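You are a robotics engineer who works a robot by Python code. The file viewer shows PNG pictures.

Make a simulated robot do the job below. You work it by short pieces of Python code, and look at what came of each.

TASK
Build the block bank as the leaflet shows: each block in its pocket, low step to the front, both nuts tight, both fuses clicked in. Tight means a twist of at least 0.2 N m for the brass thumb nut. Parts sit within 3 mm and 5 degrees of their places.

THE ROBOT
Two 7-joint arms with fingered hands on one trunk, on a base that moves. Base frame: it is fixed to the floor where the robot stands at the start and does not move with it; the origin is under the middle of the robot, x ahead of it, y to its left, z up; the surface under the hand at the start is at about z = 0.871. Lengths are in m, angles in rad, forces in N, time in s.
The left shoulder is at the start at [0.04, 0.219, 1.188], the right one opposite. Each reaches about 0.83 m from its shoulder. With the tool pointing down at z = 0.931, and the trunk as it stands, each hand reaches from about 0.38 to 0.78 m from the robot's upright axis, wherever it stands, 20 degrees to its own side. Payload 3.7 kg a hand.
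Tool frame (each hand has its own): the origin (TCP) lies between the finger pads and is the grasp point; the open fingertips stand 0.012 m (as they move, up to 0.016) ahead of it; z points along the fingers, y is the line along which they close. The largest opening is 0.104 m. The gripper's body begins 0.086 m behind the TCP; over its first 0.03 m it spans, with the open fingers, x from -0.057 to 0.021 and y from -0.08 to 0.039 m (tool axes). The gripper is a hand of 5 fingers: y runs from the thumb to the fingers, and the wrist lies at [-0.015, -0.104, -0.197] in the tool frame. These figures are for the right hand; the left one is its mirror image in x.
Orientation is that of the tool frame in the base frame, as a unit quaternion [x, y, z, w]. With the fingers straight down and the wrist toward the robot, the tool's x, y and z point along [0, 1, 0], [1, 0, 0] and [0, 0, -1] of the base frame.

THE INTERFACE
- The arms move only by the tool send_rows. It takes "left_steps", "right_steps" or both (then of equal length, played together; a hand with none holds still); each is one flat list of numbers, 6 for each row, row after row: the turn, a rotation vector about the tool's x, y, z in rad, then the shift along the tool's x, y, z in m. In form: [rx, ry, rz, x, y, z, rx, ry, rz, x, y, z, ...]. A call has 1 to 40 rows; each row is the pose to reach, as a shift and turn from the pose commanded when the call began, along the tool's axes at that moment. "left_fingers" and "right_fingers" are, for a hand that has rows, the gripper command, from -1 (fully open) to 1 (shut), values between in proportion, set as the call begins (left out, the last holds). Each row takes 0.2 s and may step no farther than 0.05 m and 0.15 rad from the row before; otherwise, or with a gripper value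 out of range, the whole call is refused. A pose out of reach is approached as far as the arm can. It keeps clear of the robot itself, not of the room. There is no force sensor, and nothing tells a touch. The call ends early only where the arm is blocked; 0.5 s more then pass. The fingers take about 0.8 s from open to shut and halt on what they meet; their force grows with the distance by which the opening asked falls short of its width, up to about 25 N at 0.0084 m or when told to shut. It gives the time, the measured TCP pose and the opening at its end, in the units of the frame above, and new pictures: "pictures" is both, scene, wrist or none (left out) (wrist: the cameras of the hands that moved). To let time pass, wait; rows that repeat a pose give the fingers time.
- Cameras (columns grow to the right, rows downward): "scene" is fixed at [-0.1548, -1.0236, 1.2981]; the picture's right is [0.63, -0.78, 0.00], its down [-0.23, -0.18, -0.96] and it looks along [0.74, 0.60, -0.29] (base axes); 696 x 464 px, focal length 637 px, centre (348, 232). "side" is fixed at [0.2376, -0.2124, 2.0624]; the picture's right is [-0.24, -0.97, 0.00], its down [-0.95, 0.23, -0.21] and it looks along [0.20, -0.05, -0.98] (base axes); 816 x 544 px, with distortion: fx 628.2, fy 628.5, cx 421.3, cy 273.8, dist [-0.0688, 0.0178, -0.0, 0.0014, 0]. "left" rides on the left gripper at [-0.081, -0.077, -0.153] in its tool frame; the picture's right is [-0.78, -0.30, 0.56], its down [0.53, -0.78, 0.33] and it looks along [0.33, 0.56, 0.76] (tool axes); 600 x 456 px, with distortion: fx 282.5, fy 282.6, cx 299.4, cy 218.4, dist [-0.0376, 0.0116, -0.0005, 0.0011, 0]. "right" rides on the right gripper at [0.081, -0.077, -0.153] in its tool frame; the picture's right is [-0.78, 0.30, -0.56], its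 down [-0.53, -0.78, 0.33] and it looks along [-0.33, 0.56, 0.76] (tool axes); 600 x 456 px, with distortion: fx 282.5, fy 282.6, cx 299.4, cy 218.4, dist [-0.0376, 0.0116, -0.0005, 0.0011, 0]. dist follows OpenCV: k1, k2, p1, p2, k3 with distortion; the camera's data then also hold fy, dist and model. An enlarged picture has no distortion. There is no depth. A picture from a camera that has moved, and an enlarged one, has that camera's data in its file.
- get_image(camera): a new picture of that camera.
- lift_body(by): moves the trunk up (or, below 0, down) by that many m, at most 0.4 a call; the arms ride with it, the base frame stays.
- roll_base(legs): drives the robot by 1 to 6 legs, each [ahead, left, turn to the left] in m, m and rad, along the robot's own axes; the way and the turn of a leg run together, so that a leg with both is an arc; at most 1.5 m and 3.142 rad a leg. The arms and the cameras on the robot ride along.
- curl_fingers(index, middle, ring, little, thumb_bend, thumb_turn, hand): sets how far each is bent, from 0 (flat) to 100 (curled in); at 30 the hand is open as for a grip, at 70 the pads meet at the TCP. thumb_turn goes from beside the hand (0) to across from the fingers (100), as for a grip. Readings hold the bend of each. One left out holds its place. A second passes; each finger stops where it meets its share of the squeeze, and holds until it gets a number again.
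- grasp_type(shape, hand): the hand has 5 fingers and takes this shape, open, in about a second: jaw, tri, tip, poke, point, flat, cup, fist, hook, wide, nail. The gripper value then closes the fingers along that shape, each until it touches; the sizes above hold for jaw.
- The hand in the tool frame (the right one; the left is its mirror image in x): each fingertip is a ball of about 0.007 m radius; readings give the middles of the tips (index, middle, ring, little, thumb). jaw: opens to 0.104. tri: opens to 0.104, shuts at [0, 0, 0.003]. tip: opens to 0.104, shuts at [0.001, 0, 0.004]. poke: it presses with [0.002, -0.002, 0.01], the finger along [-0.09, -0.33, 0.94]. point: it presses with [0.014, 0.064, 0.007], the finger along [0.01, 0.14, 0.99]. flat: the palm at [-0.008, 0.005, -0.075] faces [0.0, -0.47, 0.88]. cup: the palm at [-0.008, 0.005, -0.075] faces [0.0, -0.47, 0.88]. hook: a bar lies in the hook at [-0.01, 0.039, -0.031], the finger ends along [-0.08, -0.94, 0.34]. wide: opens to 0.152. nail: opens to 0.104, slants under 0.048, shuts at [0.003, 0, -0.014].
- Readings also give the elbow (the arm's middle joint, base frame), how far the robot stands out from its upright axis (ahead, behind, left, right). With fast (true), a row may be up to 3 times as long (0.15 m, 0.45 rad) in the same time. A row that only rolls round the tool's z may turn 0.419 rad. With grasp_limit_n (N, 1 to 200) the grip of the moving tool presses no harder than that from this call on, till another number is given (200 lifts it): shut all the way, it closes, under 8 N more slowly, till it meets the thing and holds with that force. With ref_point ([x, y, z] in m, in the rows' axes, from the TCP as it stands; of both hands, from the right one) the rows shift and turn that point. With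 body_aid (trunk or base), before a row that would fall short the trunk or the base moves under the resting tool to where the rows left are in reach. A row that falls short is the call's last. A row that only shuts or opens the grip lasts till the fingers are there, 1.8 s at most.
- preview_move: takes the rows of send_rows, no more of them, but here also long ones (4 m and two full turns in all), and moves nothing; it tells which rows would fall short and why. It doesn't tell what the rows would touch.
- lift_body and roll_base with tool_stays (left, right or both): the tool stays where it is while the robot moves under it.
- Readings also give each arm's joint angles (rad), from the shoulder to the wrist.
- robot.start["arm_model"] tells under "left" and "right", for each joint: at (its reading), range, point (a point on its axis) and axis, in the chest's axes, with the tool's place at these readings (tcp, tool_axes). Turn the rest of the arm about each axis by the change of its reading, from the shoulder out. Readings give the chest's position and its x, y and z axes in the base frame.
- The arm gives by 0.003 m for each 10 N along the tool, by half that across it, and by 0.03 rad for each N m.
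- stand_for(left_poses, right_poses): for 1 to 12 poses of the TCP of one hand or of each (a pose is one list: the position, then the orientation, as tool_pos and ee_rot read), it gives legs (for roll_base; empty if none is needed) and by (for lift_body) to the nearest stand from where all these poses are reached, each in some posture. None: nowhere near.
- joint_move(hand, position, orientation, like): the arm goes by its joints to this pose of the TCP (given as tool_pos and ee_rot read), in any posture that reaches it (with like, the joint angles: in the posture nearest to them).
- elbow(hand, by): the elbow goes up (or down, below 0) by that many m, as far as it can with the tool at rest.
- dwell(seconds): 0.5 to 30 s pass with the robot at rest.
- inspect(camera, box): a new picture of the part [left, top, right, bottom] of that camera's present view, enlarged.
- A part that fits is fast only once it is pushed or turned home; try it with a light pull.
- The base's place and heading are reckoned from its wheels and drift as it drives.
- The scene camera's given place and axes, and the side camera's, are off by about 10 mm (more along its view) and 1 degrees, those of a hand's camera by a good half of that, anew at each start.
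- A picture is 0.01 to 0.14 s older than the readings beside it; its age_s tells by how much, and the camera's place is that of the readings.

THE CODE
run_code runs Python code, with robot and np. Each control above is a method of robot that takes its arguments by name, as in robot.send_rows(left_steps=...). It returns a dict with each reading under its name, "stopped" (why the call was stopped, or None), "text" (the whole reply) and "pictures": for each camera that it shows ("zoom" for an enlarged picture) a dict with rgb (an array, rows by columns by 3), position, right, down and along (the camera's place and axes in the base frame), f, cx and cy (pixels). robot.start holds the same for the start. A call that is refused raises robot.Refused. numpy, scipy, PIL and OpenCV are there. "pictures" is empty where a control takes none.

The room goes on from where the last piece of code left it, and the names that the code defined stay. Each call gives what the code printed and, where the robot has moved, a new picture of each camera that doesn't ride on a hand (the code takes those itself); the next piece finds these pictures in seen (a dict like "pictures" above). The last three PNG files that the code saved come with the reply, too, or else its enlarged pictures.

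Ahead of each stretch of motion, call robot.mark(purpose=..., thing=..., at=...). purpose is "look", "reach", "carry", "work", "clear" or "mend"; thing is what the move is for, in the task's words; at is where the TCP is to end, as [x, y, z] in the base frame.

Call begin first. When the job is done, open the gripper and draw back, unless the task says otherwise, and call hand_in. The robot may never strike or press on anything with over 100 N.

Request:
begin()

```text
The code runs in /workdir/runs/start0.
t: 0.0
left_tool_pos: [0.5753, 0.055, 0.9807]
left_ee_rot: [0.707, 0.707, -0.001, -0.001]
left_finger_gap: 0.1036
left_shape: jaw
left_bend: [30.0, 30.0, 30.0, 30.0, 30.0, 97.0]
left_fingertips: [[-0.0053, 0.0579, 0.0026], [0.011, 0.0584, 0.0038], [0.0279, 0.0613, 0.0002], [0.043, 0.0564, -0.0183], [0.0001, -0.0588, 0.0013]]
left_joint angles: [1.002, 0.213, -0.78, 1.606, 0.4, -1.71, 0.778]
left_elbow: [0.3123, 0.2702, 1.0315]
right_tool_pos: [0.3355, -0.3684, 1.1822]
right_ee_rot: [0.707, 0.708, 0.0, -0.002]
right_finger_gap: 0.1035
right_shape: jaw
right_bend: [30.0, 30.0, 30.0, 30.0, 30.0, 97.0]
right_fingertips: [[0.006, 0.0579, 0.0031], [-0.0102, 0.0593, 0.0043], [-0.0272, 0.0593, -0.0006], [-0.0426, 0.0567, -0.0189], [-0.0004, -0.0587, 0.0022]]
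right_joint angles: [0.808, 1.587, -0.023, 2.199, 1.665, -1.674, 0.632]
right_elbow: [0.0526, -0.5371, 1.2058]
trunk travel left (down, up): [-0.425, 0.046]
robot x, y, heading: [0.0039, 0.0013, 0.003]
stands out: [0.651, 0.326, 0.342, 0.605]
chest position: [0.0018, -0.0028, 1.1883]
chest axes: [[1.0, 0.0, -0.0017], [0.0, 1.0, 0.0017], [0.0017, -0.0017, 1.0]]
at 0 s; pictures: scene, side
```

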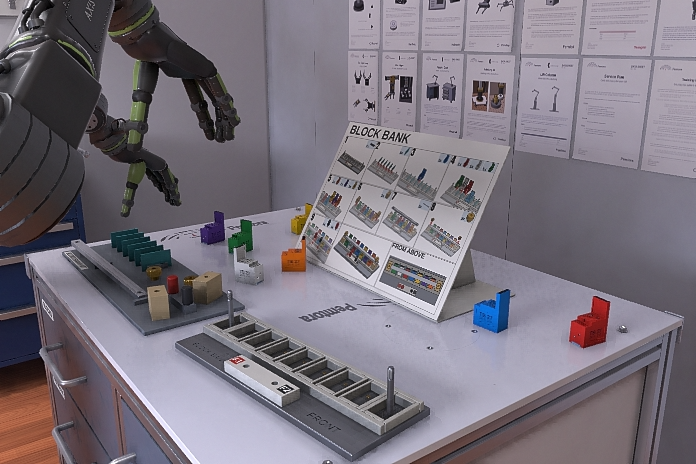

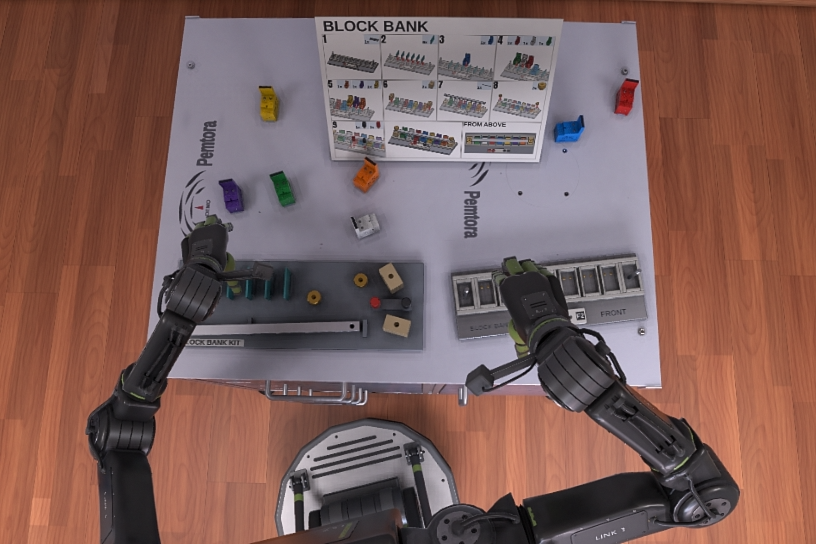

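```python
import numpy as np, cv2
from PIL import Image
print(robot.start.keys())
def save(p,name):
    Image.fromarray(p['rgb']).save(name)
r=robot.inspect(camera='side',box=[310,10,570,170]); z=r['pictures']['zoom']; print({k:v for k,v in z.items() if k!='rgb'},z['rgb'].shape); save(z,'a.png')
r=robot.inspect(camera='scene',box=[290,110,520,330]); save(r['pictures']['zoom'],'b.png')
print(r['text'])
print(robot.start['arm_model'])
```

```text
dict_keys(['stopped', 'text', 't', 'left_tool_pos', 'left_ee_rot', 'left_finger_gap', 'left_shape', 'left_bend', 'left_fingertips', 'left_joint angles', 'left_elbow', 'right_tool_pos', 'right_ee_rot', 'right_finger_gap', 'right_shape', 'right_bend', 'right_fingertips', 'right_joint angles', 'right_elbow', 'trunk travel left (down, up)', 'robot x, y, heading', 'stands out', 'chest position', 'chest axes', 'pictures', 'arm_model'])
{'position': array([ 0.2376, -0.2124,  2.0624]), 'right': array([-0.2364, -0.9717,  0.    ]), 'down': array([-0.9499,  0.2311, -0.2102]), 'along': array([ 0.2043, -0.0497, -0.9777]), 'f': 1942.9, 'cx': 349.7, 'cy': 845.5, 'age_s': 0.091} (542, 816, 3)
2.11 times; it has an f, cx and cy of its own
{'left': {'at': [1.00164, 0.21206, -0.78051, 1.60553, 0.39985, -1.71077, 0.77807], 'range': [[-1.15192, 2.96706], [-0.40143, 2.56563], [-2.56563, 2.56563], [0.03491, 2.51327], [-2.86234, 2.86234], [-2.00713, 2.00713], [-3.00197, 3.00197]], 'point': [[0.038, 0.1526, 0.0004], [0.038, 0.2212, 0.0003], [0.1165, 0.2411, -0.0498], [0.3096, 0.2739, -0.1561], [0.3713, 0.2126, -0.1158], [0.4664, 0.0745, -0.0085], [0.4996, 0.0744, -0.0524]], 'axis': [[0.0, -1.0, 0.0017], [0.5375, 0.0014, 0.8433], [-0.8244, -0.2096, 0.5258], [-0.2521, -0.6958, -0.6725], [-0.4779, 0.6938, -0.5387], [-0.5597, -0.7132, -0.422], [-0.6036, 0.002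, 0.7973]], 'slides': [False, False, False, False, False, False, False], 'tcp': [0.5713, 0.059, -0.2055], 'tool_axes': [[0.0001, 1.0, -0.0024], [1.0, -0.0001, 0.0023], [0.0023, -0.0024, -1.0]]}, 'right': {'at': [0.80739, 1.5872, -0.02234, 2.19859, 1.66539, -1.67342, 0.63181], 'range': [[-1.15192, 2.96706], [-0.40143, 2.56563], [-2.56563, 2.56563], [0.03491, 2.51327], [-2.86234, 2.86234], [-2.00713, 2.00713], [-3.00197, 3.00197]], 'point': [[0.038, -0.1486, 0.0009], [0.038, -0.2171, 0.001], [0.0369, -0.3123, 0.0023], [0.0484, -0.5343, 0.0193], [0.1107, -0.4953, 0.0808], [0.2258, -0.3783, 0.1934], [0.2591, -0.3784, 0.1495]], 'axis': [[0.0, -1.0, 0.0017], [-0.6902, -0.0012, -0.7236], [-0.0119, -0.9998, 0.0131], [-0.7079, 0.0177, 0.7061], [0.5785, 0.588, 0.5653], [0.4702, -0.8067, 0.3579], [0.6038, -0.0018, -0.7971]], 'slides': [False, False, False, False, False, False, False], 'tcp': [0.3308, -0.3637, -0.0036], 'tool_axes': [[0.0007, 1.0, -0.0016], [1.0, -0.0007, 0.0025], [0.0025, -0.0017, -1.0]]}}
at 0 s; pictures: a.png, b.png
```

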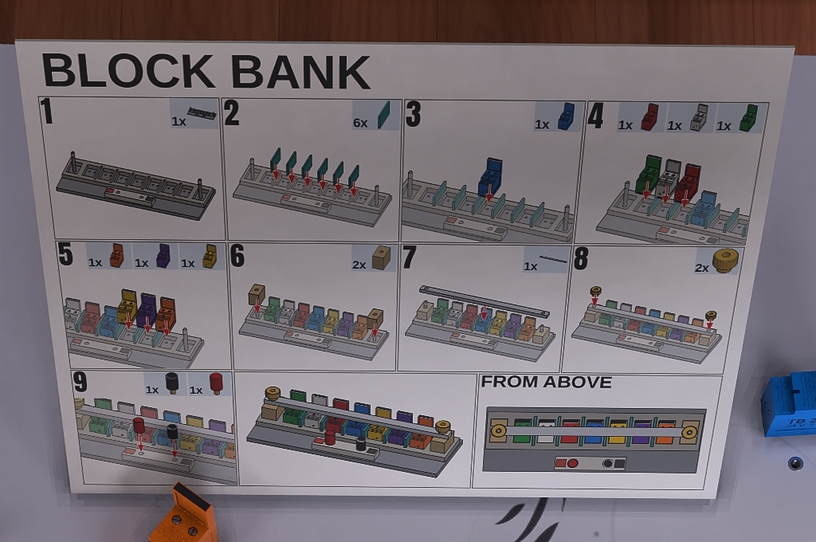

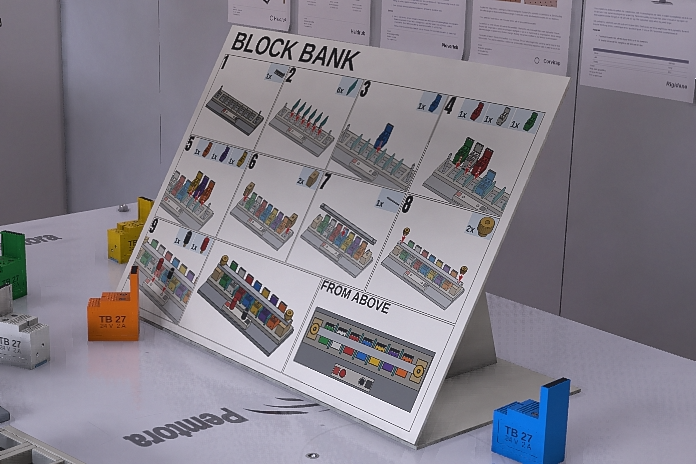

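```python
def zoom(cam,box,name=None):
    r=robot.inspect(camera=cam,box=[int(round(b)) for b in box]); z=r['pictures']['zoom']
    if name: save(z,name)
    return z
zoom('side',[318,30,443,110],'a.png');zoom('side',[432,30,557,110],'b.png');zoom('side',[325,95,450,165],'c.png')
```

```text
at 0 s; pictures: a.png, b.png, c.png
```

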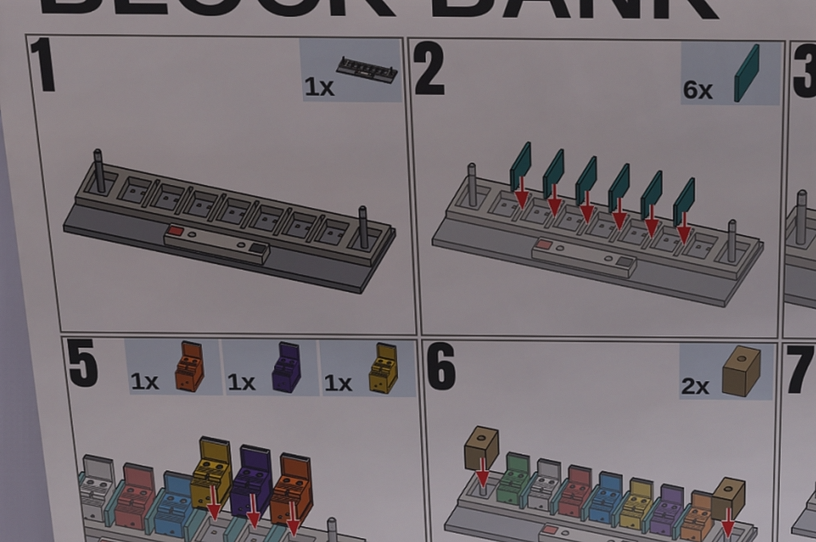

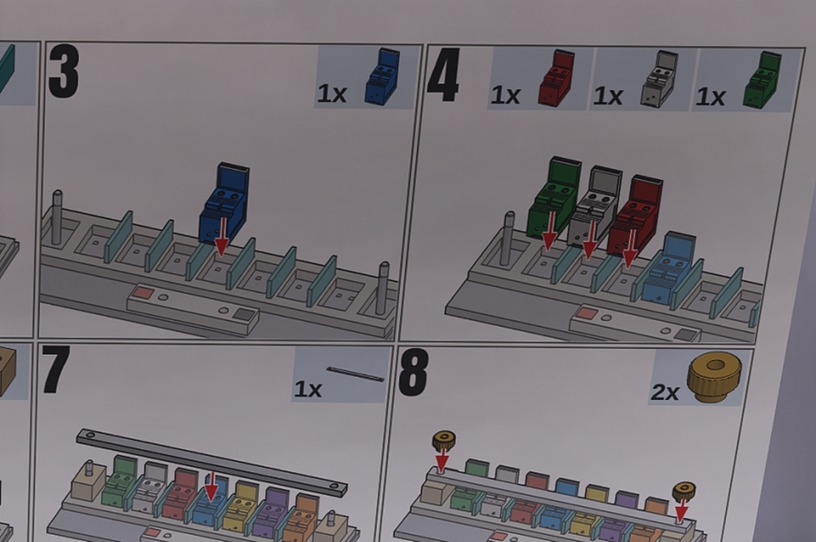

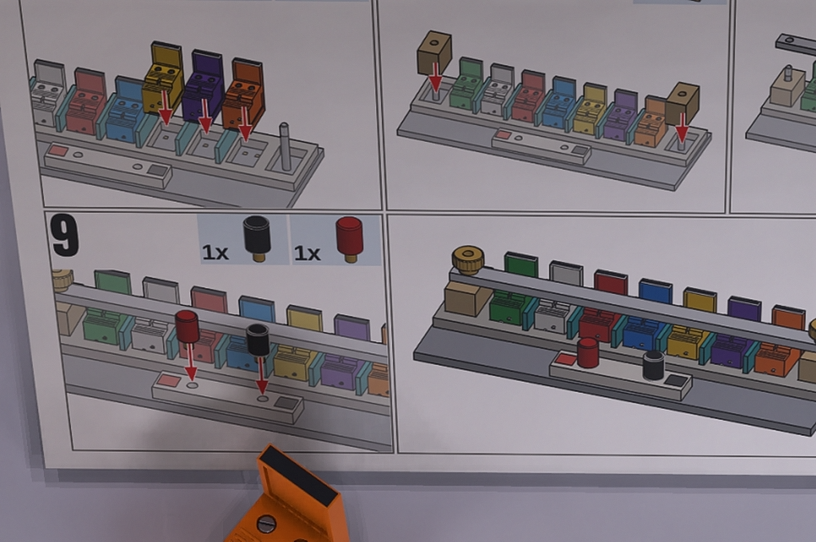

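```python
zoom('side',[430,90,550,165],'a.png');zoom('side',[170,245,430,360],'b.png');zoom('scene',[55,215,245,340],'c.png')
```

```text
at 0 s; pictures: a.png, b.png, c.png
```

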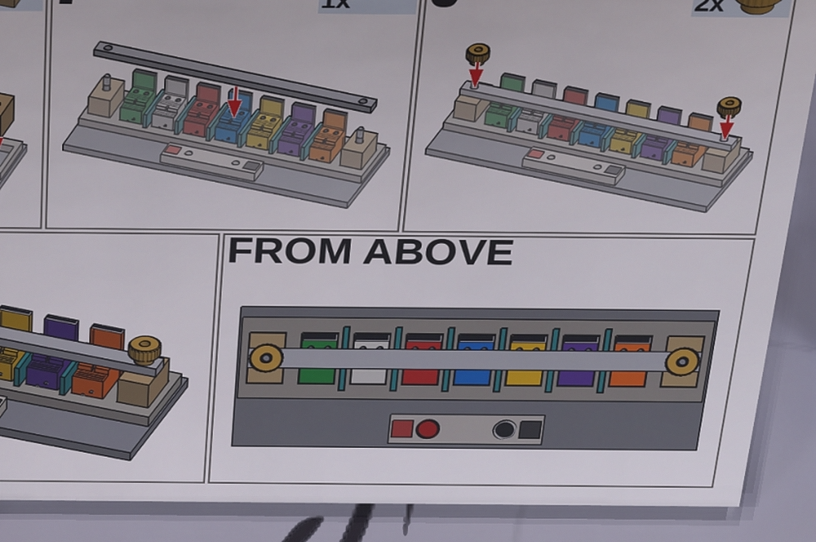

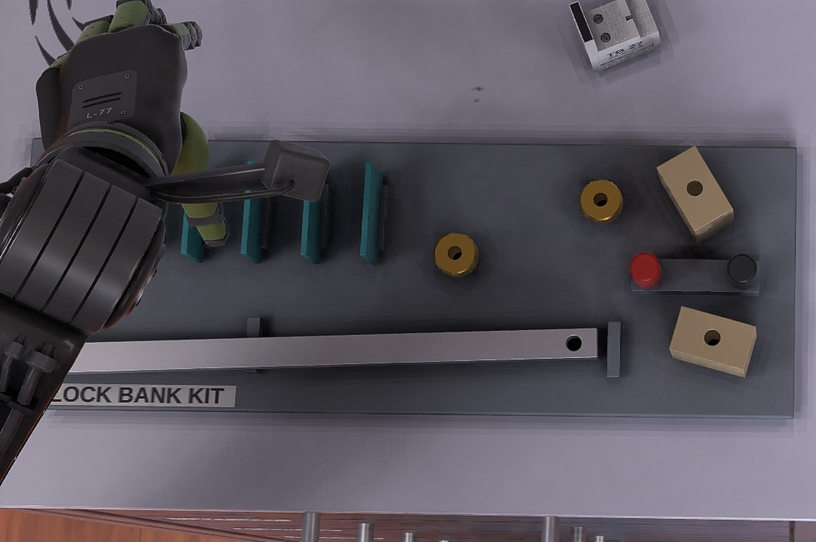

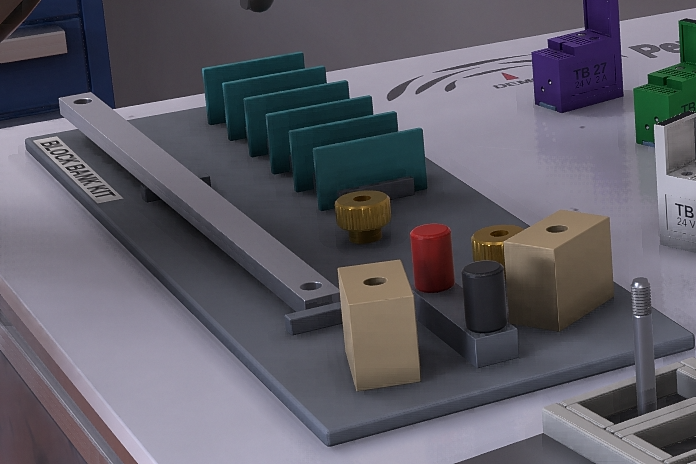

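```python
zoom('scene',[170,280,440,464],'a.png');zoom('scene',[170,280,310,400],'b.png');zoom('side',[440,230,660,350],'c.png')
```

```text
at 0 s; pictures: a.png, b.png, c.png
```

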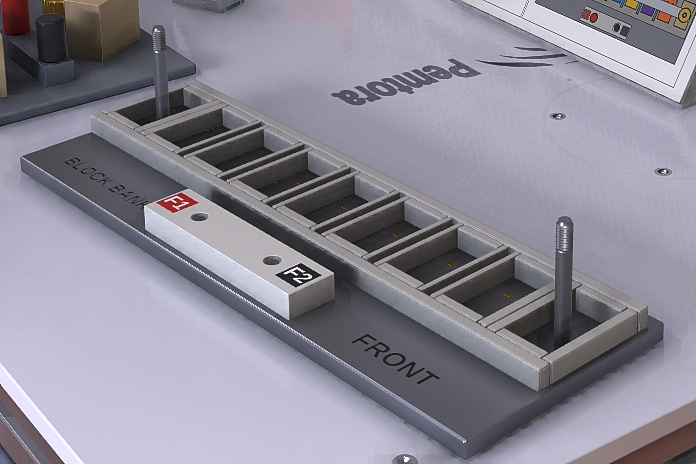

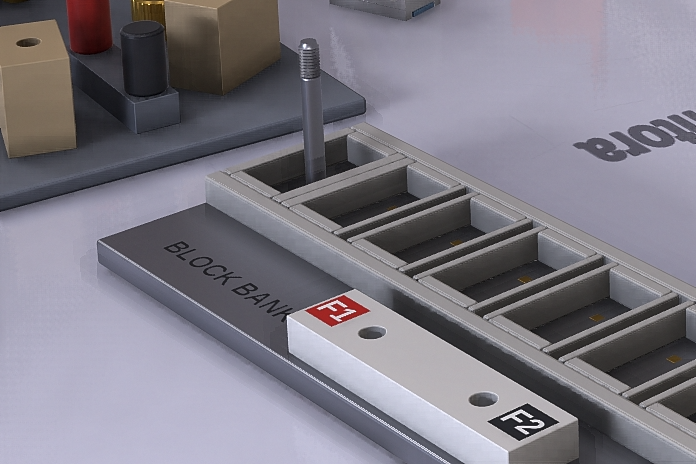

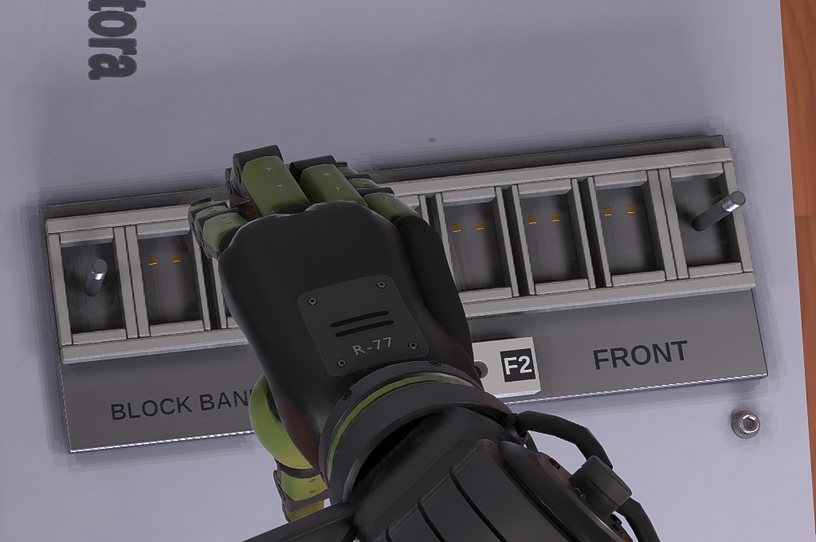

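```python
def img(cam,name=None):
    r=robot.get_image(camera=cam); p=r['pictures'][cam]
    if name: save(p,name)
    return p
L0=img('left','a.png');R0=img('right','b.png');S0=img('side');C0=img('scene')
for p in (L0,R0,S0,C0): print({k:v for k,v in p.items() if k!='rgb'})
r=robot.get_image(camera='left'); print(r.keys()); print(r['text'])
```

```text
{'position': array([ 0.4982, -0.0247,  1.1332]), 'right': array([-0.2965, -0.7747, -0.5585]), 'down': array([-0.7766,  0.536 , -0.3311]), 'along': array([ 0.5558,  0.3356, -0.7605]), 'f': 282.5, 'cx': 299.4, 'cy': 218.4, 'fy': 282.6, 'dist': array([-0.0376,  0.0116, -0.0005,  0.0011,  0.    ]), 'model': 'radial', 'age_s': 0.079}
{'position': array([ 0.258 , -0.2858,  1.3342]), 'right': array([ 0.2966, -0.778 ,  0.5538]), 'down': array([-0.7779, -0.5332, -0.3325]), 'along': array([ 0.554 , -0.3322, -0.7634]), 'f': 282.5, 'cx': 299.4, 'cy': 218.4, 'fy': 282.6, 'dist': array([-0.0376,  0.0116, -0.0005,  0.0011,  0.    ]), 'model': 'radial', 'age_s': 0.086}
{'position': array([ 0.2376, -0.2124,  2.0624]), 'right': array([-0.2364, -0.9717,  0.    ]), 'down': array([-0.9499,  0.2311, -0.2102]), 'along': array([ 0.2043, -0.0497, -0.9777]), 'f': 628.2, 'cx': 421.3, 'cy': 273.8, 'fy': 628.5, 'dist': array([-0.0688,  0.0178, -0.    ,  0.0014,  0.    ]), 'model': 'radial', 'age_s': 0.091}
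{'position': array([-0.1548, -1.0236,  1.2981]), 'right': array([ 0.6282, -0.7781,  0.    ]), 'down': array([-0.225 , -0.1817, -0.9573]), 'along': array([ 0.7448,  0.6013, -0.2892]), 'f': 637.4, 'cx': 348.0, 'cy': 232.0, 'age_s': 0.099}
dict_keys(['stopped', 'text', 'taken', 'pictures'])
taken
at 0 s; pictures: a.png, b.png
```

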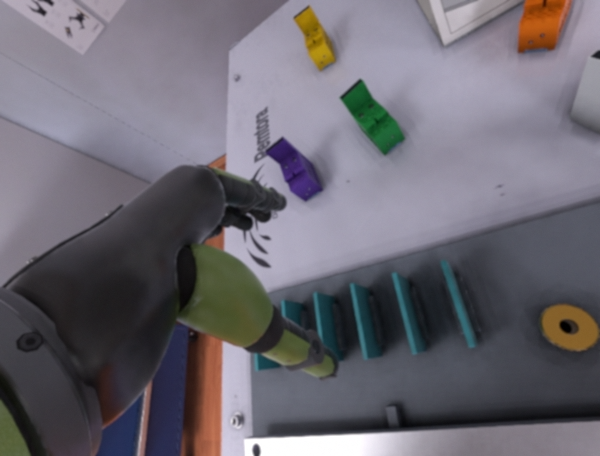

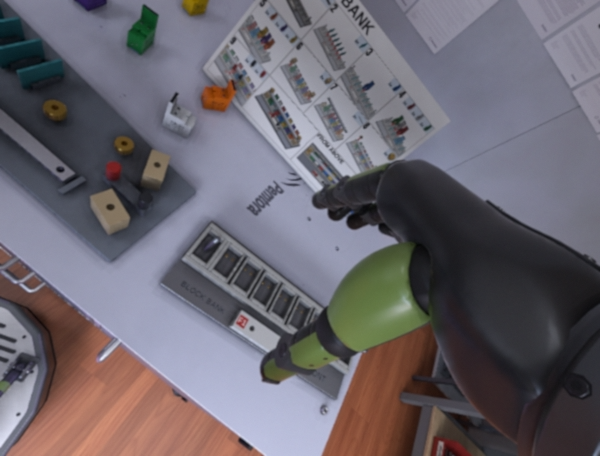

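```python
from scipy.spatial.transform import Rotation as Rot
from scipy.optimize import least_squares
np.set_printoptions(precision=4,suppress=True,linewidth=150)
def camR(p):
    R=np.array([p['right'],p['down'],p['along']]).T
    U,_,Vt=np.linalg.svd(R); return U@Vt
def Kd(p):
    K=np.array([[p['f'],0,p['cx']],[0,p.get('fy',p['f']),p['cy']],[0,0,1.]]); return K,np.array(p.get('dist',np.zeros(5)),float)
def norm_uv(p,uv):
    K,d=Kd(p); return cv2.undistortPoints(np.array(uv,float).reshape(-1,1,2),K,d).reshape(-1,2)
def ray0(p,uv):
    n=norm_uv(p,uv)[0]; d=camR(p)@np.array([n[0],n[1],1]); return np.array(p['position']),d/np.linalg.norm(d)
def onz0(p,uv,z):
    o,d=ray0(p,uv); return o+d*(z-o[2])/d[2]
def tri0(obs):
    A=np.zeros((3,3));b=np.zeros(3)
    for p,uv in obs:
        o,d=ray0(p,uv);M=np.eye(3)-np.outer(d,d);A+=M;b+=M@o
    X=np.linalg.solve(A,b)
    return X,[round(float(np.linalg.norm(np.cross(X-ray0(p,uv)[0],ray0(p,uv)[1])))*1000,1) for p,uv in obs]
for n,uv in dict(yellow=(268,106),purple=(232,197),green=(283,190),orange=(366,177),white=(366,226),blue=(569,131),red=(625,99),plate6=(287,284),plate3=(230,284),nutA=(314,297),nutB=(361,280),spA=(391,277),spB=(396,325),fuseR=(376,302),fuseK=(406,302),barR=(353,326),studL=(466,295),studR=(632,274),tblFL=(140,378),tblFR=(661,388),tblBL=(186,17),tblBR=(637,22)).items():
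    print(n,onz0(S0,uv,0.88))
print(tri0([(S0,(642,332)),(C0,(327,463)),(R0,(324,409))]))
print(tri0([(S0,(625,71)),(C0,(623,329))]))
print(tri0([(S0,(190,65)),(L0,(237,77))]))
print(tri0([(S0,(520,193)),(C0,(388,326)),(R0,(309,219))]))
print(tri0([(S0,(566,194)),(C0,(430,347)),(R0,(338,249))]))
```

```text
yellow [ 0.9034 -0.0486  0.88  ]
purple [0.726  0.0574 0.88  ]
green [ 0.7157 -0.045   0.88  ]
orange [ 0.7027 -0.2119  0.88  ]
white [ 0.6033 -0.1898  0.88  ]
blue [ 0.7027 -0.6352  0.88  ]
red [ 0.7448 -0.77    0.88  ]
plate6 [ 0.5263 -0.0164  0.88  ]
plate3 [0.5525 0.0916 0.88  ]
nutA [ 0.4891 -0.0621  0.88  ]
nutB [ 0.5002 -0.1569  0.88  ]
spA [ 0.4923 -0.2144  0.88  ]
spB [ 0.3997 -0.2025  0.88  ]
fuseR [ 0.4516 -0.1755  0.88  ]
fuseK [ 0.4381 -0.2311  0.88  ]
barR [ 0.417  -0.1229  0.88  ]
studL [ 0.4242 -0.3457  0.88  ]
studR [ 0.3878 -0.669   0.88  ]
tblFL [0.4148 0.2918 0.88  ]
tblFR [ 0.1662 -0.6566  0.88  ]
tblBL [1.1563 0.0881 0.88  ]
tblBR [ 0.9125 -0.8528  0.88  ]
(array([ 0.276 , -0.6536,  0.8777]), [0.8, 5.2, 5.2])
(array([ 0.8085, -0.7917,  0.8729]), [2.0, 2.0])
(array([1.0348, 0.098 , 0.8853]), [3.1, 3.1])
(array([ 0.5984, -0.5029,  0.8739]), [1.1, 7.4, 6.5])
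(array([ 0.5746, -0.5931,  0.8759]), [1.8, 6.5, 6.9])
at 0 s; pictures: none, as the robot has not moved
```

```python
import time
def mosaic(ims,name,cols=2):
    h=max(i.shape[0] for i in ims);w=max(i.shape[1] for i in ims)
    rows=(len(ims)+cols-1)//cols
    M=np.zeros((h*rows,w*cols,3),np.uint8)
    for k,i in enumerate(ims): M[(k//cols)*h:(k//cols)*h+i.shape[0],(k%cols)*w:(k%cols)*w+i.shape[1]]=i
    Image.fromarray(M).save(name)
Z={}
def zc(cam,c,k=6,name=None):
    W,H={'scene':(696,464),'side':(816,544),'left':(600,456),'right':(600,456)}[cam]
    w=W/k/1.0;h=H/k/1.0
    x0=min(max(c[0]-w/2,0),W-w);y0=min(max(c[1]-h/2,0),H-h)
    z=zoom(cam,[x0,y0,x0+w,y0+h],name); z['cam']=cam; return z
z=zc('scene',(490,312),8,'a.png');print({k:v for k,v in z.items() if k!='rgb'})
z=zc('scene',(250,245),5,'b.png');print({k:v for k,v in z.items() if k!='rgb'})
z=zc('side',(366,200),6,'c.png');print({k:v for k,v in z.items() if k!='rgb'})
```

```text
{'position': array([-0.1548, -1.0236,  1.2981]), 'right': array([ 0.6282, -0.7781,  0.    ]), 'down': array([-0.225 , -0.1817, -0.9573]), 'along': array([ 0.7448,  0.6013, -0.2892]), 'f': 5041.4, 'cx': -775.1, 'cy': -400.7, 'age_s': 0.099, 'cam': 'scene'}
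{'position': array([-0.1548, -1.0236,  1.2981]), 'right': array([ 0.6282, -0.7781,  0.    ]), 'down': array([-0.225 , -0.1817, -0.9573]), 'along': array([ 0.7448,  0.6013, -0.2892]), 'f': 3168.9, 'cx': 835.2, 'cy': 167.4, 'age_s': 0.099, 'cam': 'scene'}
{'position': array([ 0.2376, -0.2124,  2.0624]), 'right': array([-0.2364, -0.9717,  0.    ]), 'down': array([-0.9499,  0.2311, -0.2102]), 'along': array([ 0.2043, -0.0497, -0.9777]), 'f': 3747.1, 'cx': 740.1, 'cy': 712.9, 'age_s': 0.091, 'cam': 'side'}
at 0 s; pictures: a.png, b.png, c.png
```

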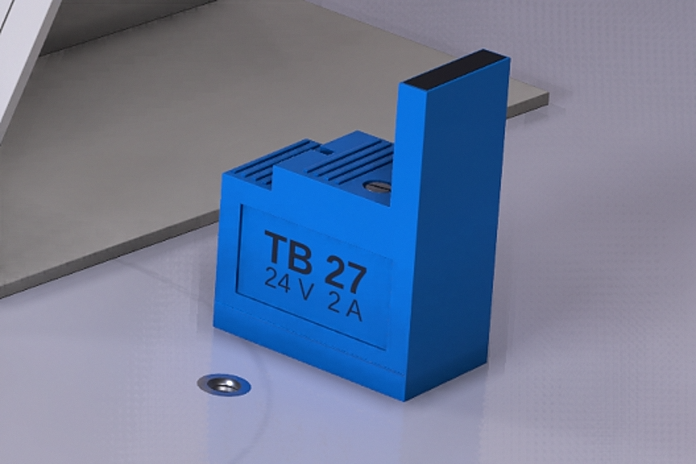

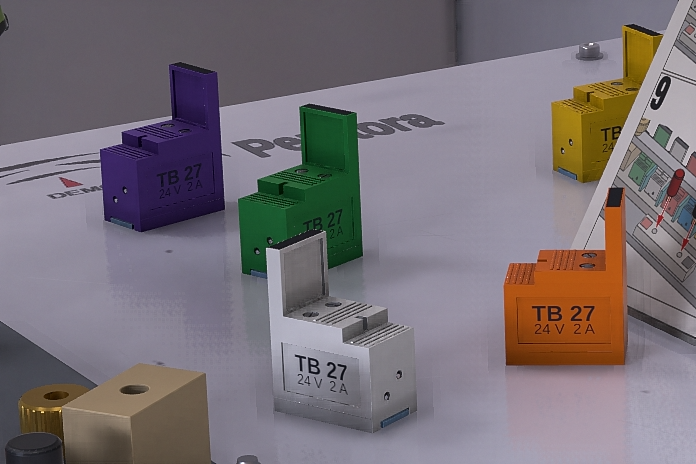

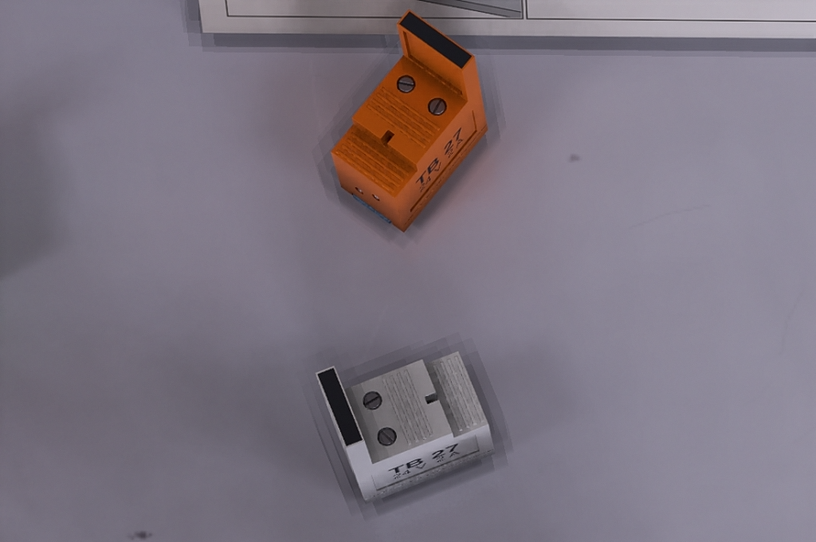

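```python
SZ={'scene':(696,464),'side':(816,544),'left':(600,456),'right':(600,456)}
F0={'scene':637.4,'side':628.2,'left':282.5,'right':282.5}
CP={'scene':C0,'side':S0,'left':L0,'right':R0}
def hires(cam,box=None,k=5):
    W,H=SZ[cam]
    if box is None: box=[0,0,W,H]
    box=[max(0,box[0]),max(0,box[1]),min(W,box[2]),min(H,box[3])]
    w=int(W/k);h=int(H/k)
    nx=max(1,int(np.ceil((box[2]-box[0]-w)/(w*0.9)))+1);ny=max(1,int(np.ceil((box[3]-box[1]-h)/(h*0.9)))+1)
    xs=np.linspace(box[0],box[2]-w,nx) if nx>1 else [(box[0]+box[2]-w)/2]
    ys=np.linspace(box[1],box[3]-h,ny) if ny>1 else [(box[1]+box[3]-h)/2]
    tiles=[]
    for y in ys:
        for x in xs:
            x=int(min(max(x,0),W-w));y=int(min(max(y,0),H-h))
            tiles.append(zoom(cam,[x,y,x+w,y+h]))
    f=F0[cam]*k
    ex=np.array([[(-t['cx'])/t['f'],(-t['cy'])/t['f'],(W-1-t['cx'])/t['f'],(H-1-t['cy'])/t['f']] for t in tiles])
    cx=-np.floor(ex[:,0].min()*f);cy=-np.floor(ex[:,1].min()*f)
    OW=int(ex[:,2].max()*f+cx)+1;OH=int(ex[:,3].max()*f+cy)+1
    acc=np.zeros((OH,OW,3),np.float32);ws=np.zeros((OH,OW),np.float32)
    wt=np.minimum.outer(np.minimum(np.arange(H)+1,H-np.arange(H)),np.minimum(np.arange(W)+1,W-np.arange(W))).astype(np.float32).clip(0,30)
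    for t in tiles:
        s=f/t['f'];tx=cx-s*t['cx'];ty=cy-s*t['cy']
        x0=max(int(tx)-1,0);y0=max(int(ty)-1,0);x1=min(int(tx+s*W)+2,OW);y1=min(int(ty+s*H)+2,OH)
        M=np.array([[s,0,tx-x0],[0,s,ty-y0]])
        ww=cv2.warpAffine(wt,M,(x1-x0,y1-y0))
        acc[y0:y1,x0:x1]+=cv2.warpAffine(t['rgb'].astype(np.float32),M,(x1-x0,y1-y0),flags=cv2.INTER_CUBIC,borderMode=cv2.BORDER_REPLICATE)*ww[...,None];ws[y0:y1,x0:x1]+=ww
    t=tiles[0]
    return dict(rgb=(acc/np.maximum(ws,1e-6)[...,None]).clip(0,255).astype(np.uint8),position=t['position'],right=t['right'],down=t['down'],along=t['along'],f=f,cx=cx,cy=cy,cam=cam)
t0=time.time()
HC=hires('scene',[20,190,696,464],6);print(time.time()-t0,HC['rgb'].shape)
HS=hires('side',[135,10,670,395],6);print(time.time()-t0,HS['rgb'].shape)
save(HC,'a.png');save(HS,'b.png')
```

```text
20.361865282058716 (1644, 4055, 3)
52.31967639923096 (2371, 3297, 3)
at 0 s; pictures: 071_zoom.png, 072_zoom.png, 073_zoom.png
```

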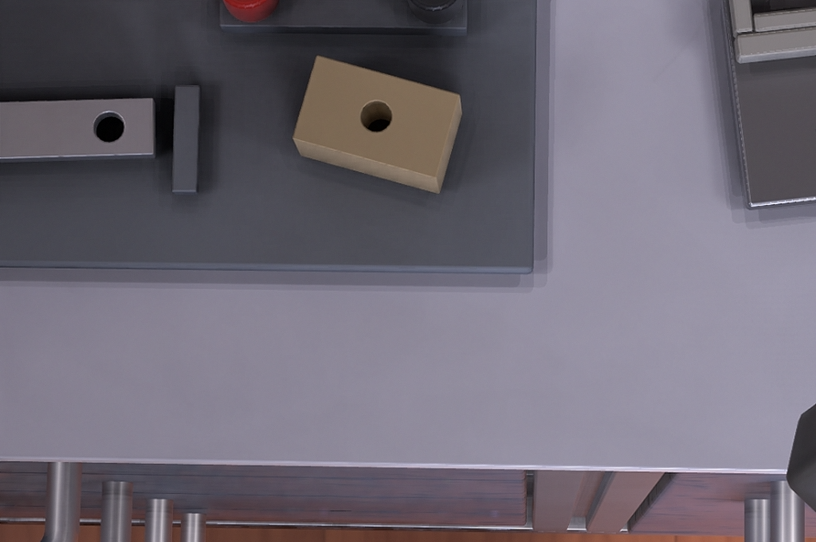

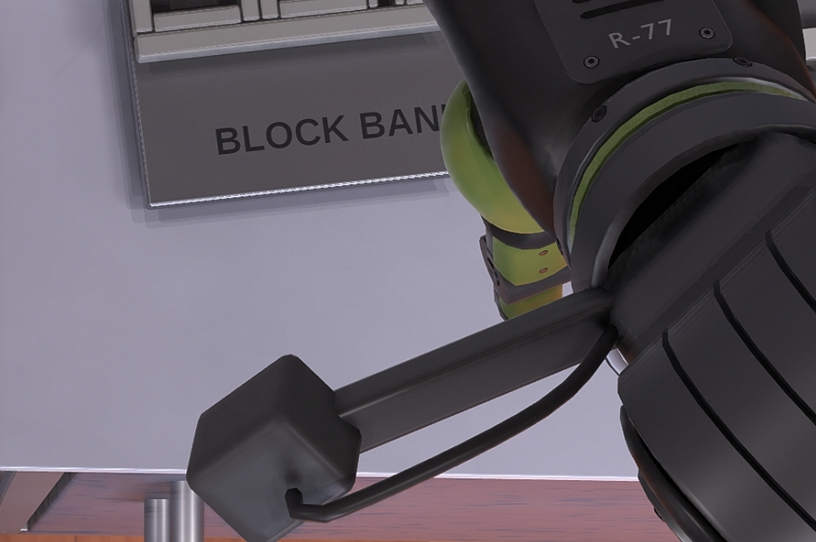

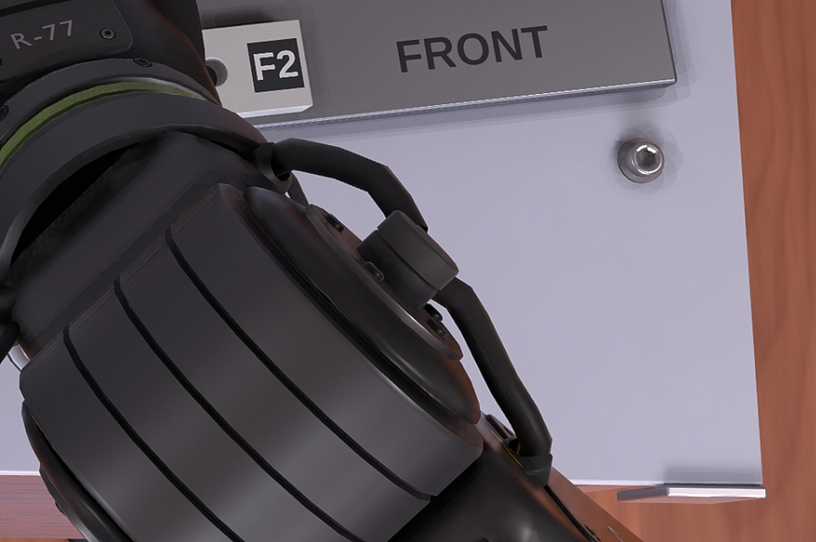

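```python
HR=hires('right',[0,0,400,456],5);HL=hires('left',[210,0,600,456],5)
import pickle,os
print(os.getcwd())
pickle.dump((HC,HS,HR,HL),open('h0.pkl','wb'))
def proj0(p,X):
    X=np.atleast_2d(X);q=(X-p['position'])@camR(p);return np.c_[q[:,0]/q[:,2]*p['f']+p['cx'],q[:,1]/q[:,2]*p['f']+p['cy']]
def crop(p,c,w=900,h=600,s=1,name=None,grid=100,gain=1.0,draw=None):
    x0=int(round((c[0]-w/2)/10)*10);y0=int(round((c[1]-h/2)/10)*10)
    M=np.array([[s,0,-x0*s],[0,s,-y0*s]],float)
    im=cv2.warpAffine(p['rgb'],M,(int(w*s),int(h*s)),flags=cv2.INTER_CUBIC if s>=1 else cv2.INTER_AREA)
    if gain!=1: im=(255*(im/255.)**(1/gain)).astype(np.uint8)
    im=np.ascontiguousarray(im)
    if draw: draw(im,lambda uv:(np.array(uv)-[x0,y0])*s)
    cv2.putText(im,f"{p.get('cam','')} o=({x0},{y0}) s={s}",(4,14),0,0.45,(255,255,0),1,cv2.LINE_AA)
    if name: Image.fromarray(im).save(name)
    return im
print(HR['rgb'].shape,HL['rgb'].shape)
print(proj0(HC,[0.4,-0.5,0.88]),proj0(HR,[0.4,-0.5,0.88]),proj0(HS,[0.4,-0.5,0.88]))
crop(HC,proj0(HC,[0.39,-0.42,0.90])[0],1000,800,1,'a.png')
crop(HC,proj0(HC,[0.36,-0.61,0.89])[0],1100,800,1,'b.png')
crop(HR,proj0(HR,[0.38,-0.49,0.88])[0],1100,1100,1,'c.png')
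```

```text
/workdir/runs/start0
(2359, 2075, 3) (2348, 2017, 3)
[[1702.7075 1065.0333]] [[1431.338  1567.2666]] [[2525.0074 1712.1855]]
at 0 s; pictures: a.png, b.png, c.png
```

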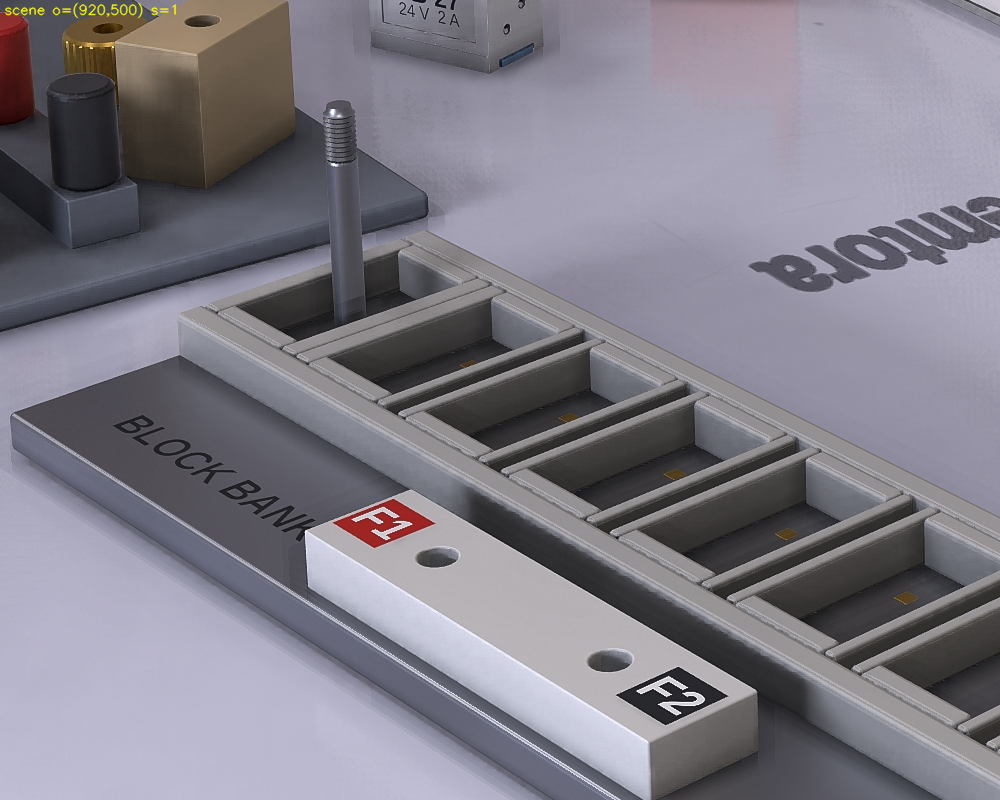

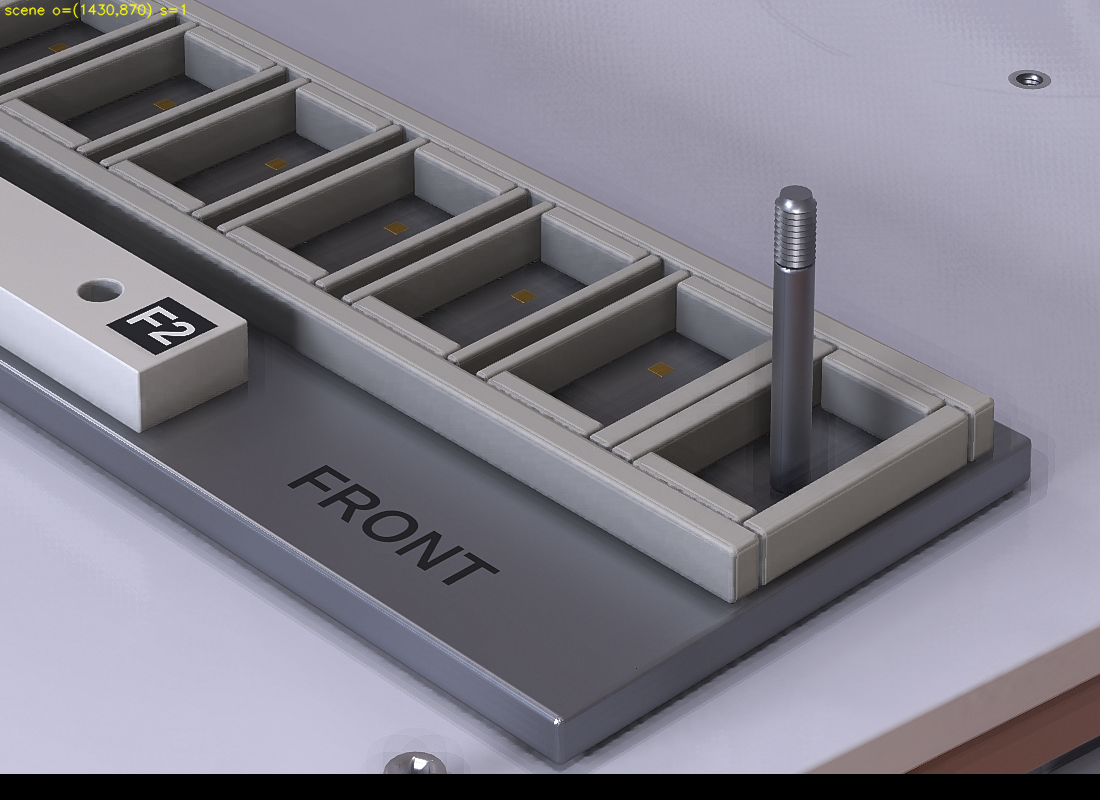

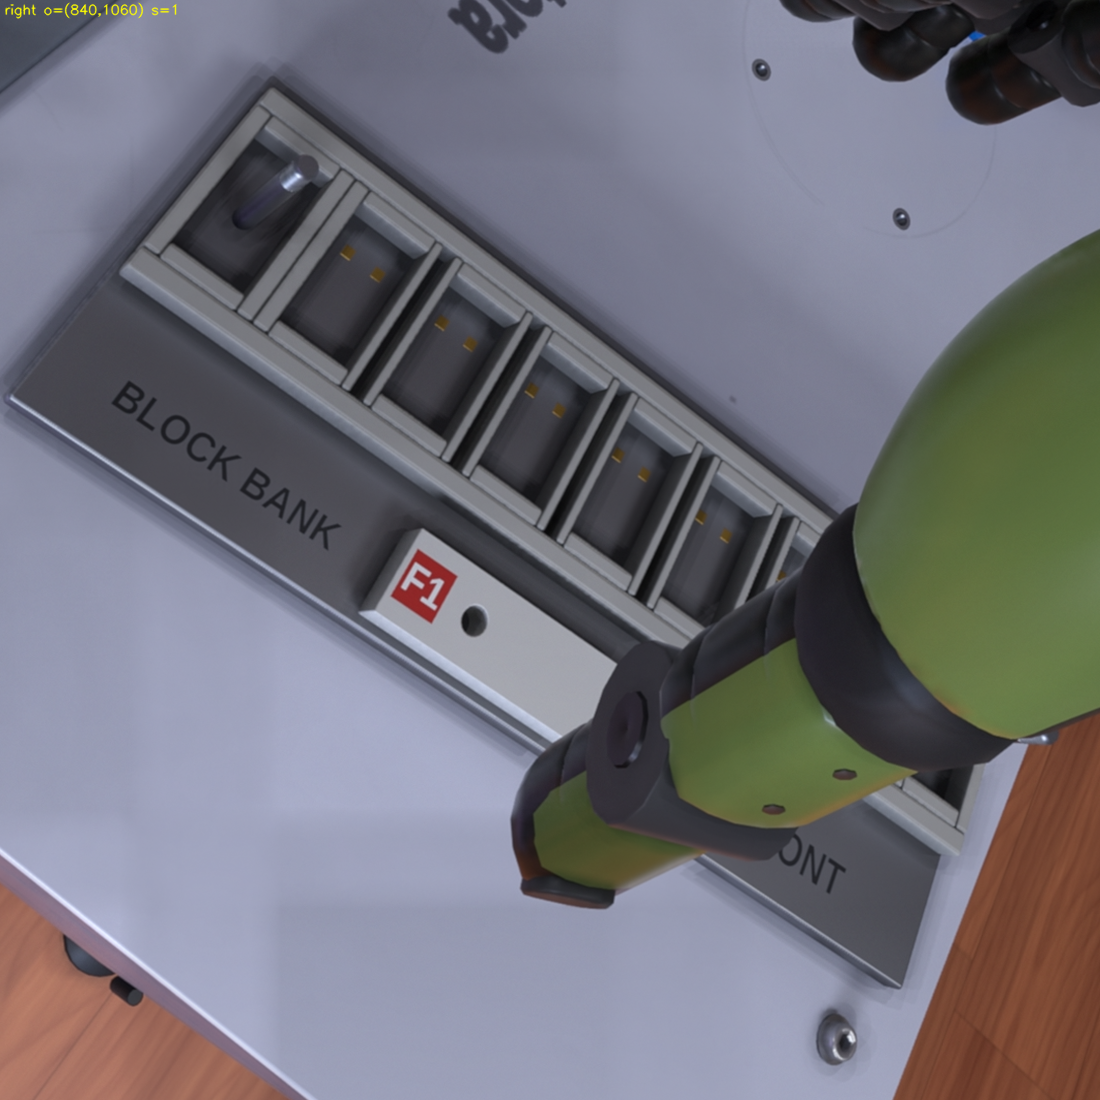

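```python
crop(HS,proj0(HS,[0.45,-0.41,0.88])[0],900,1100,1,'a.png',gain=1.3)
crop(HS,proj0(HS,[0.42,-0.60,0.88])[0],900,1100,1,'b.png',gain=1.3)
crop(HS,proj0(HS,[0.48,-0.10,0.88])[0],1200,700,1,'c.png',gain=1.3)
```

```text
at 0 s; pictures: a.png, b.png, c.png
```

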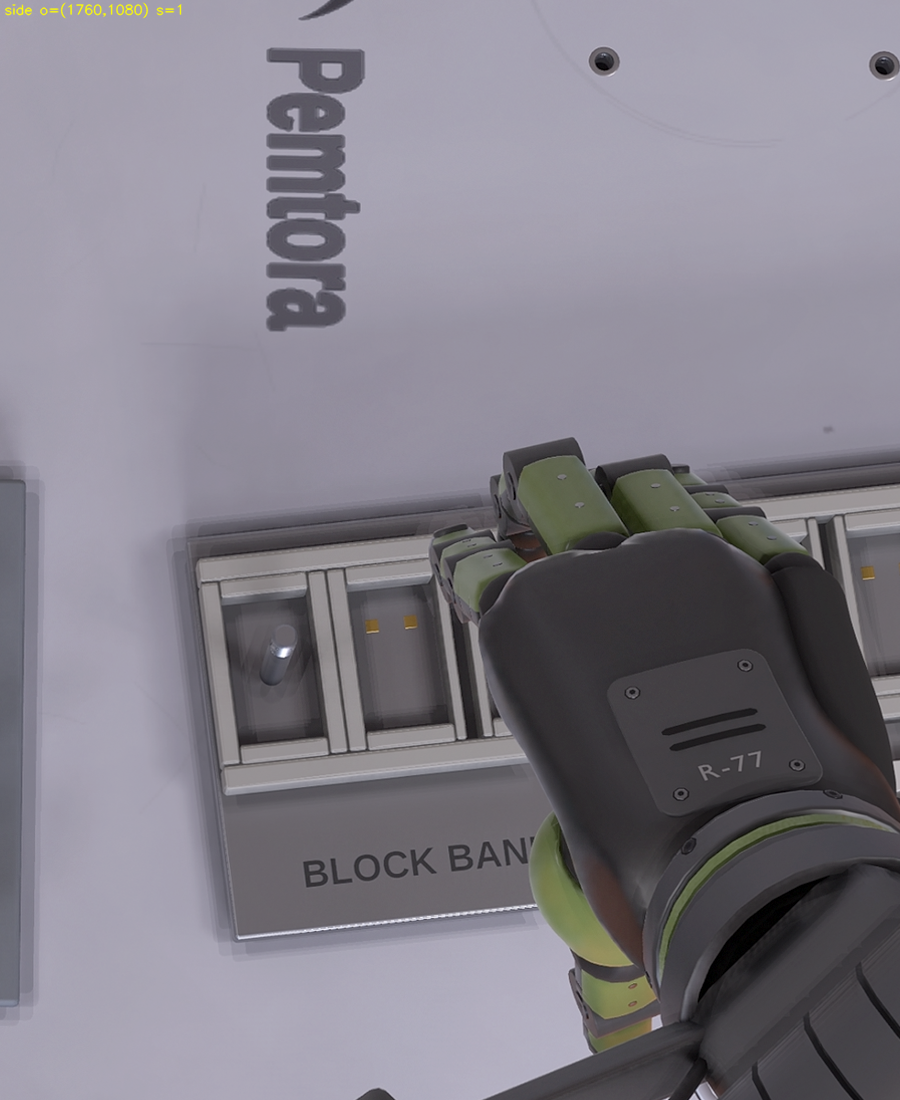

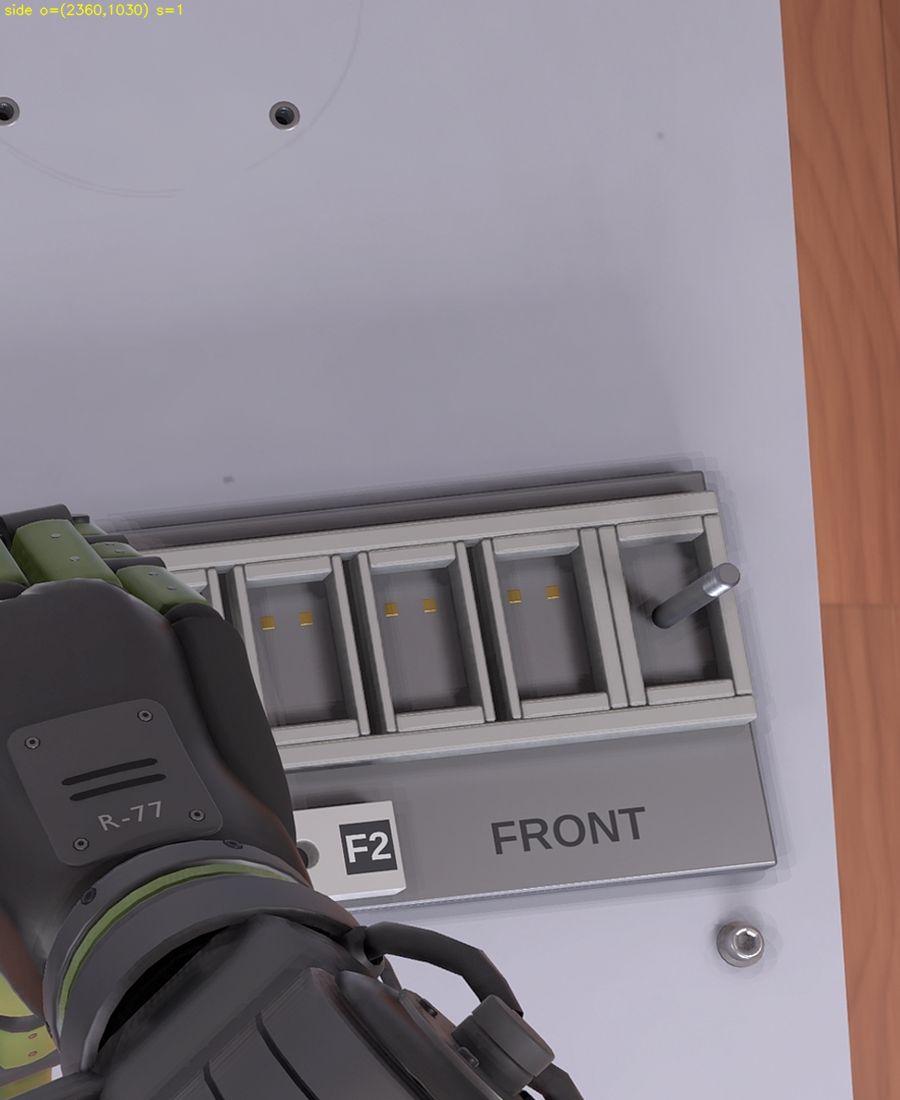

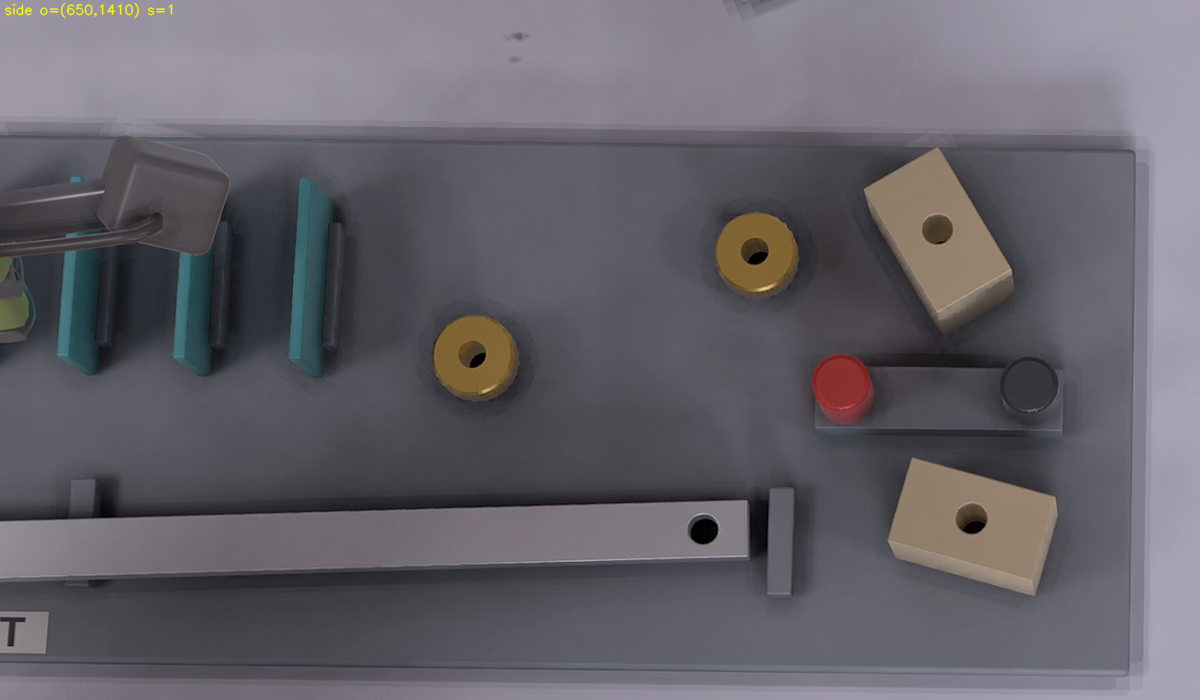

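```python
crop(HC,proj0(HC,[0.49,-0.08,0.89])[0],1200,750,1,'a.png',gain=1.2)
crop(HR,proj0(HR,[0.50,-0.12,0.88])[0],1100,1100,1,'b.png',gain=1.2)
crop(HL,proj0(HL,[0.52,0.03,0.88])[0]+[100,0],1900,1400,0.6,'c.png',gain=1.2)
```

```text
at 0 s; pictures: a.png, b.png, c.png
```

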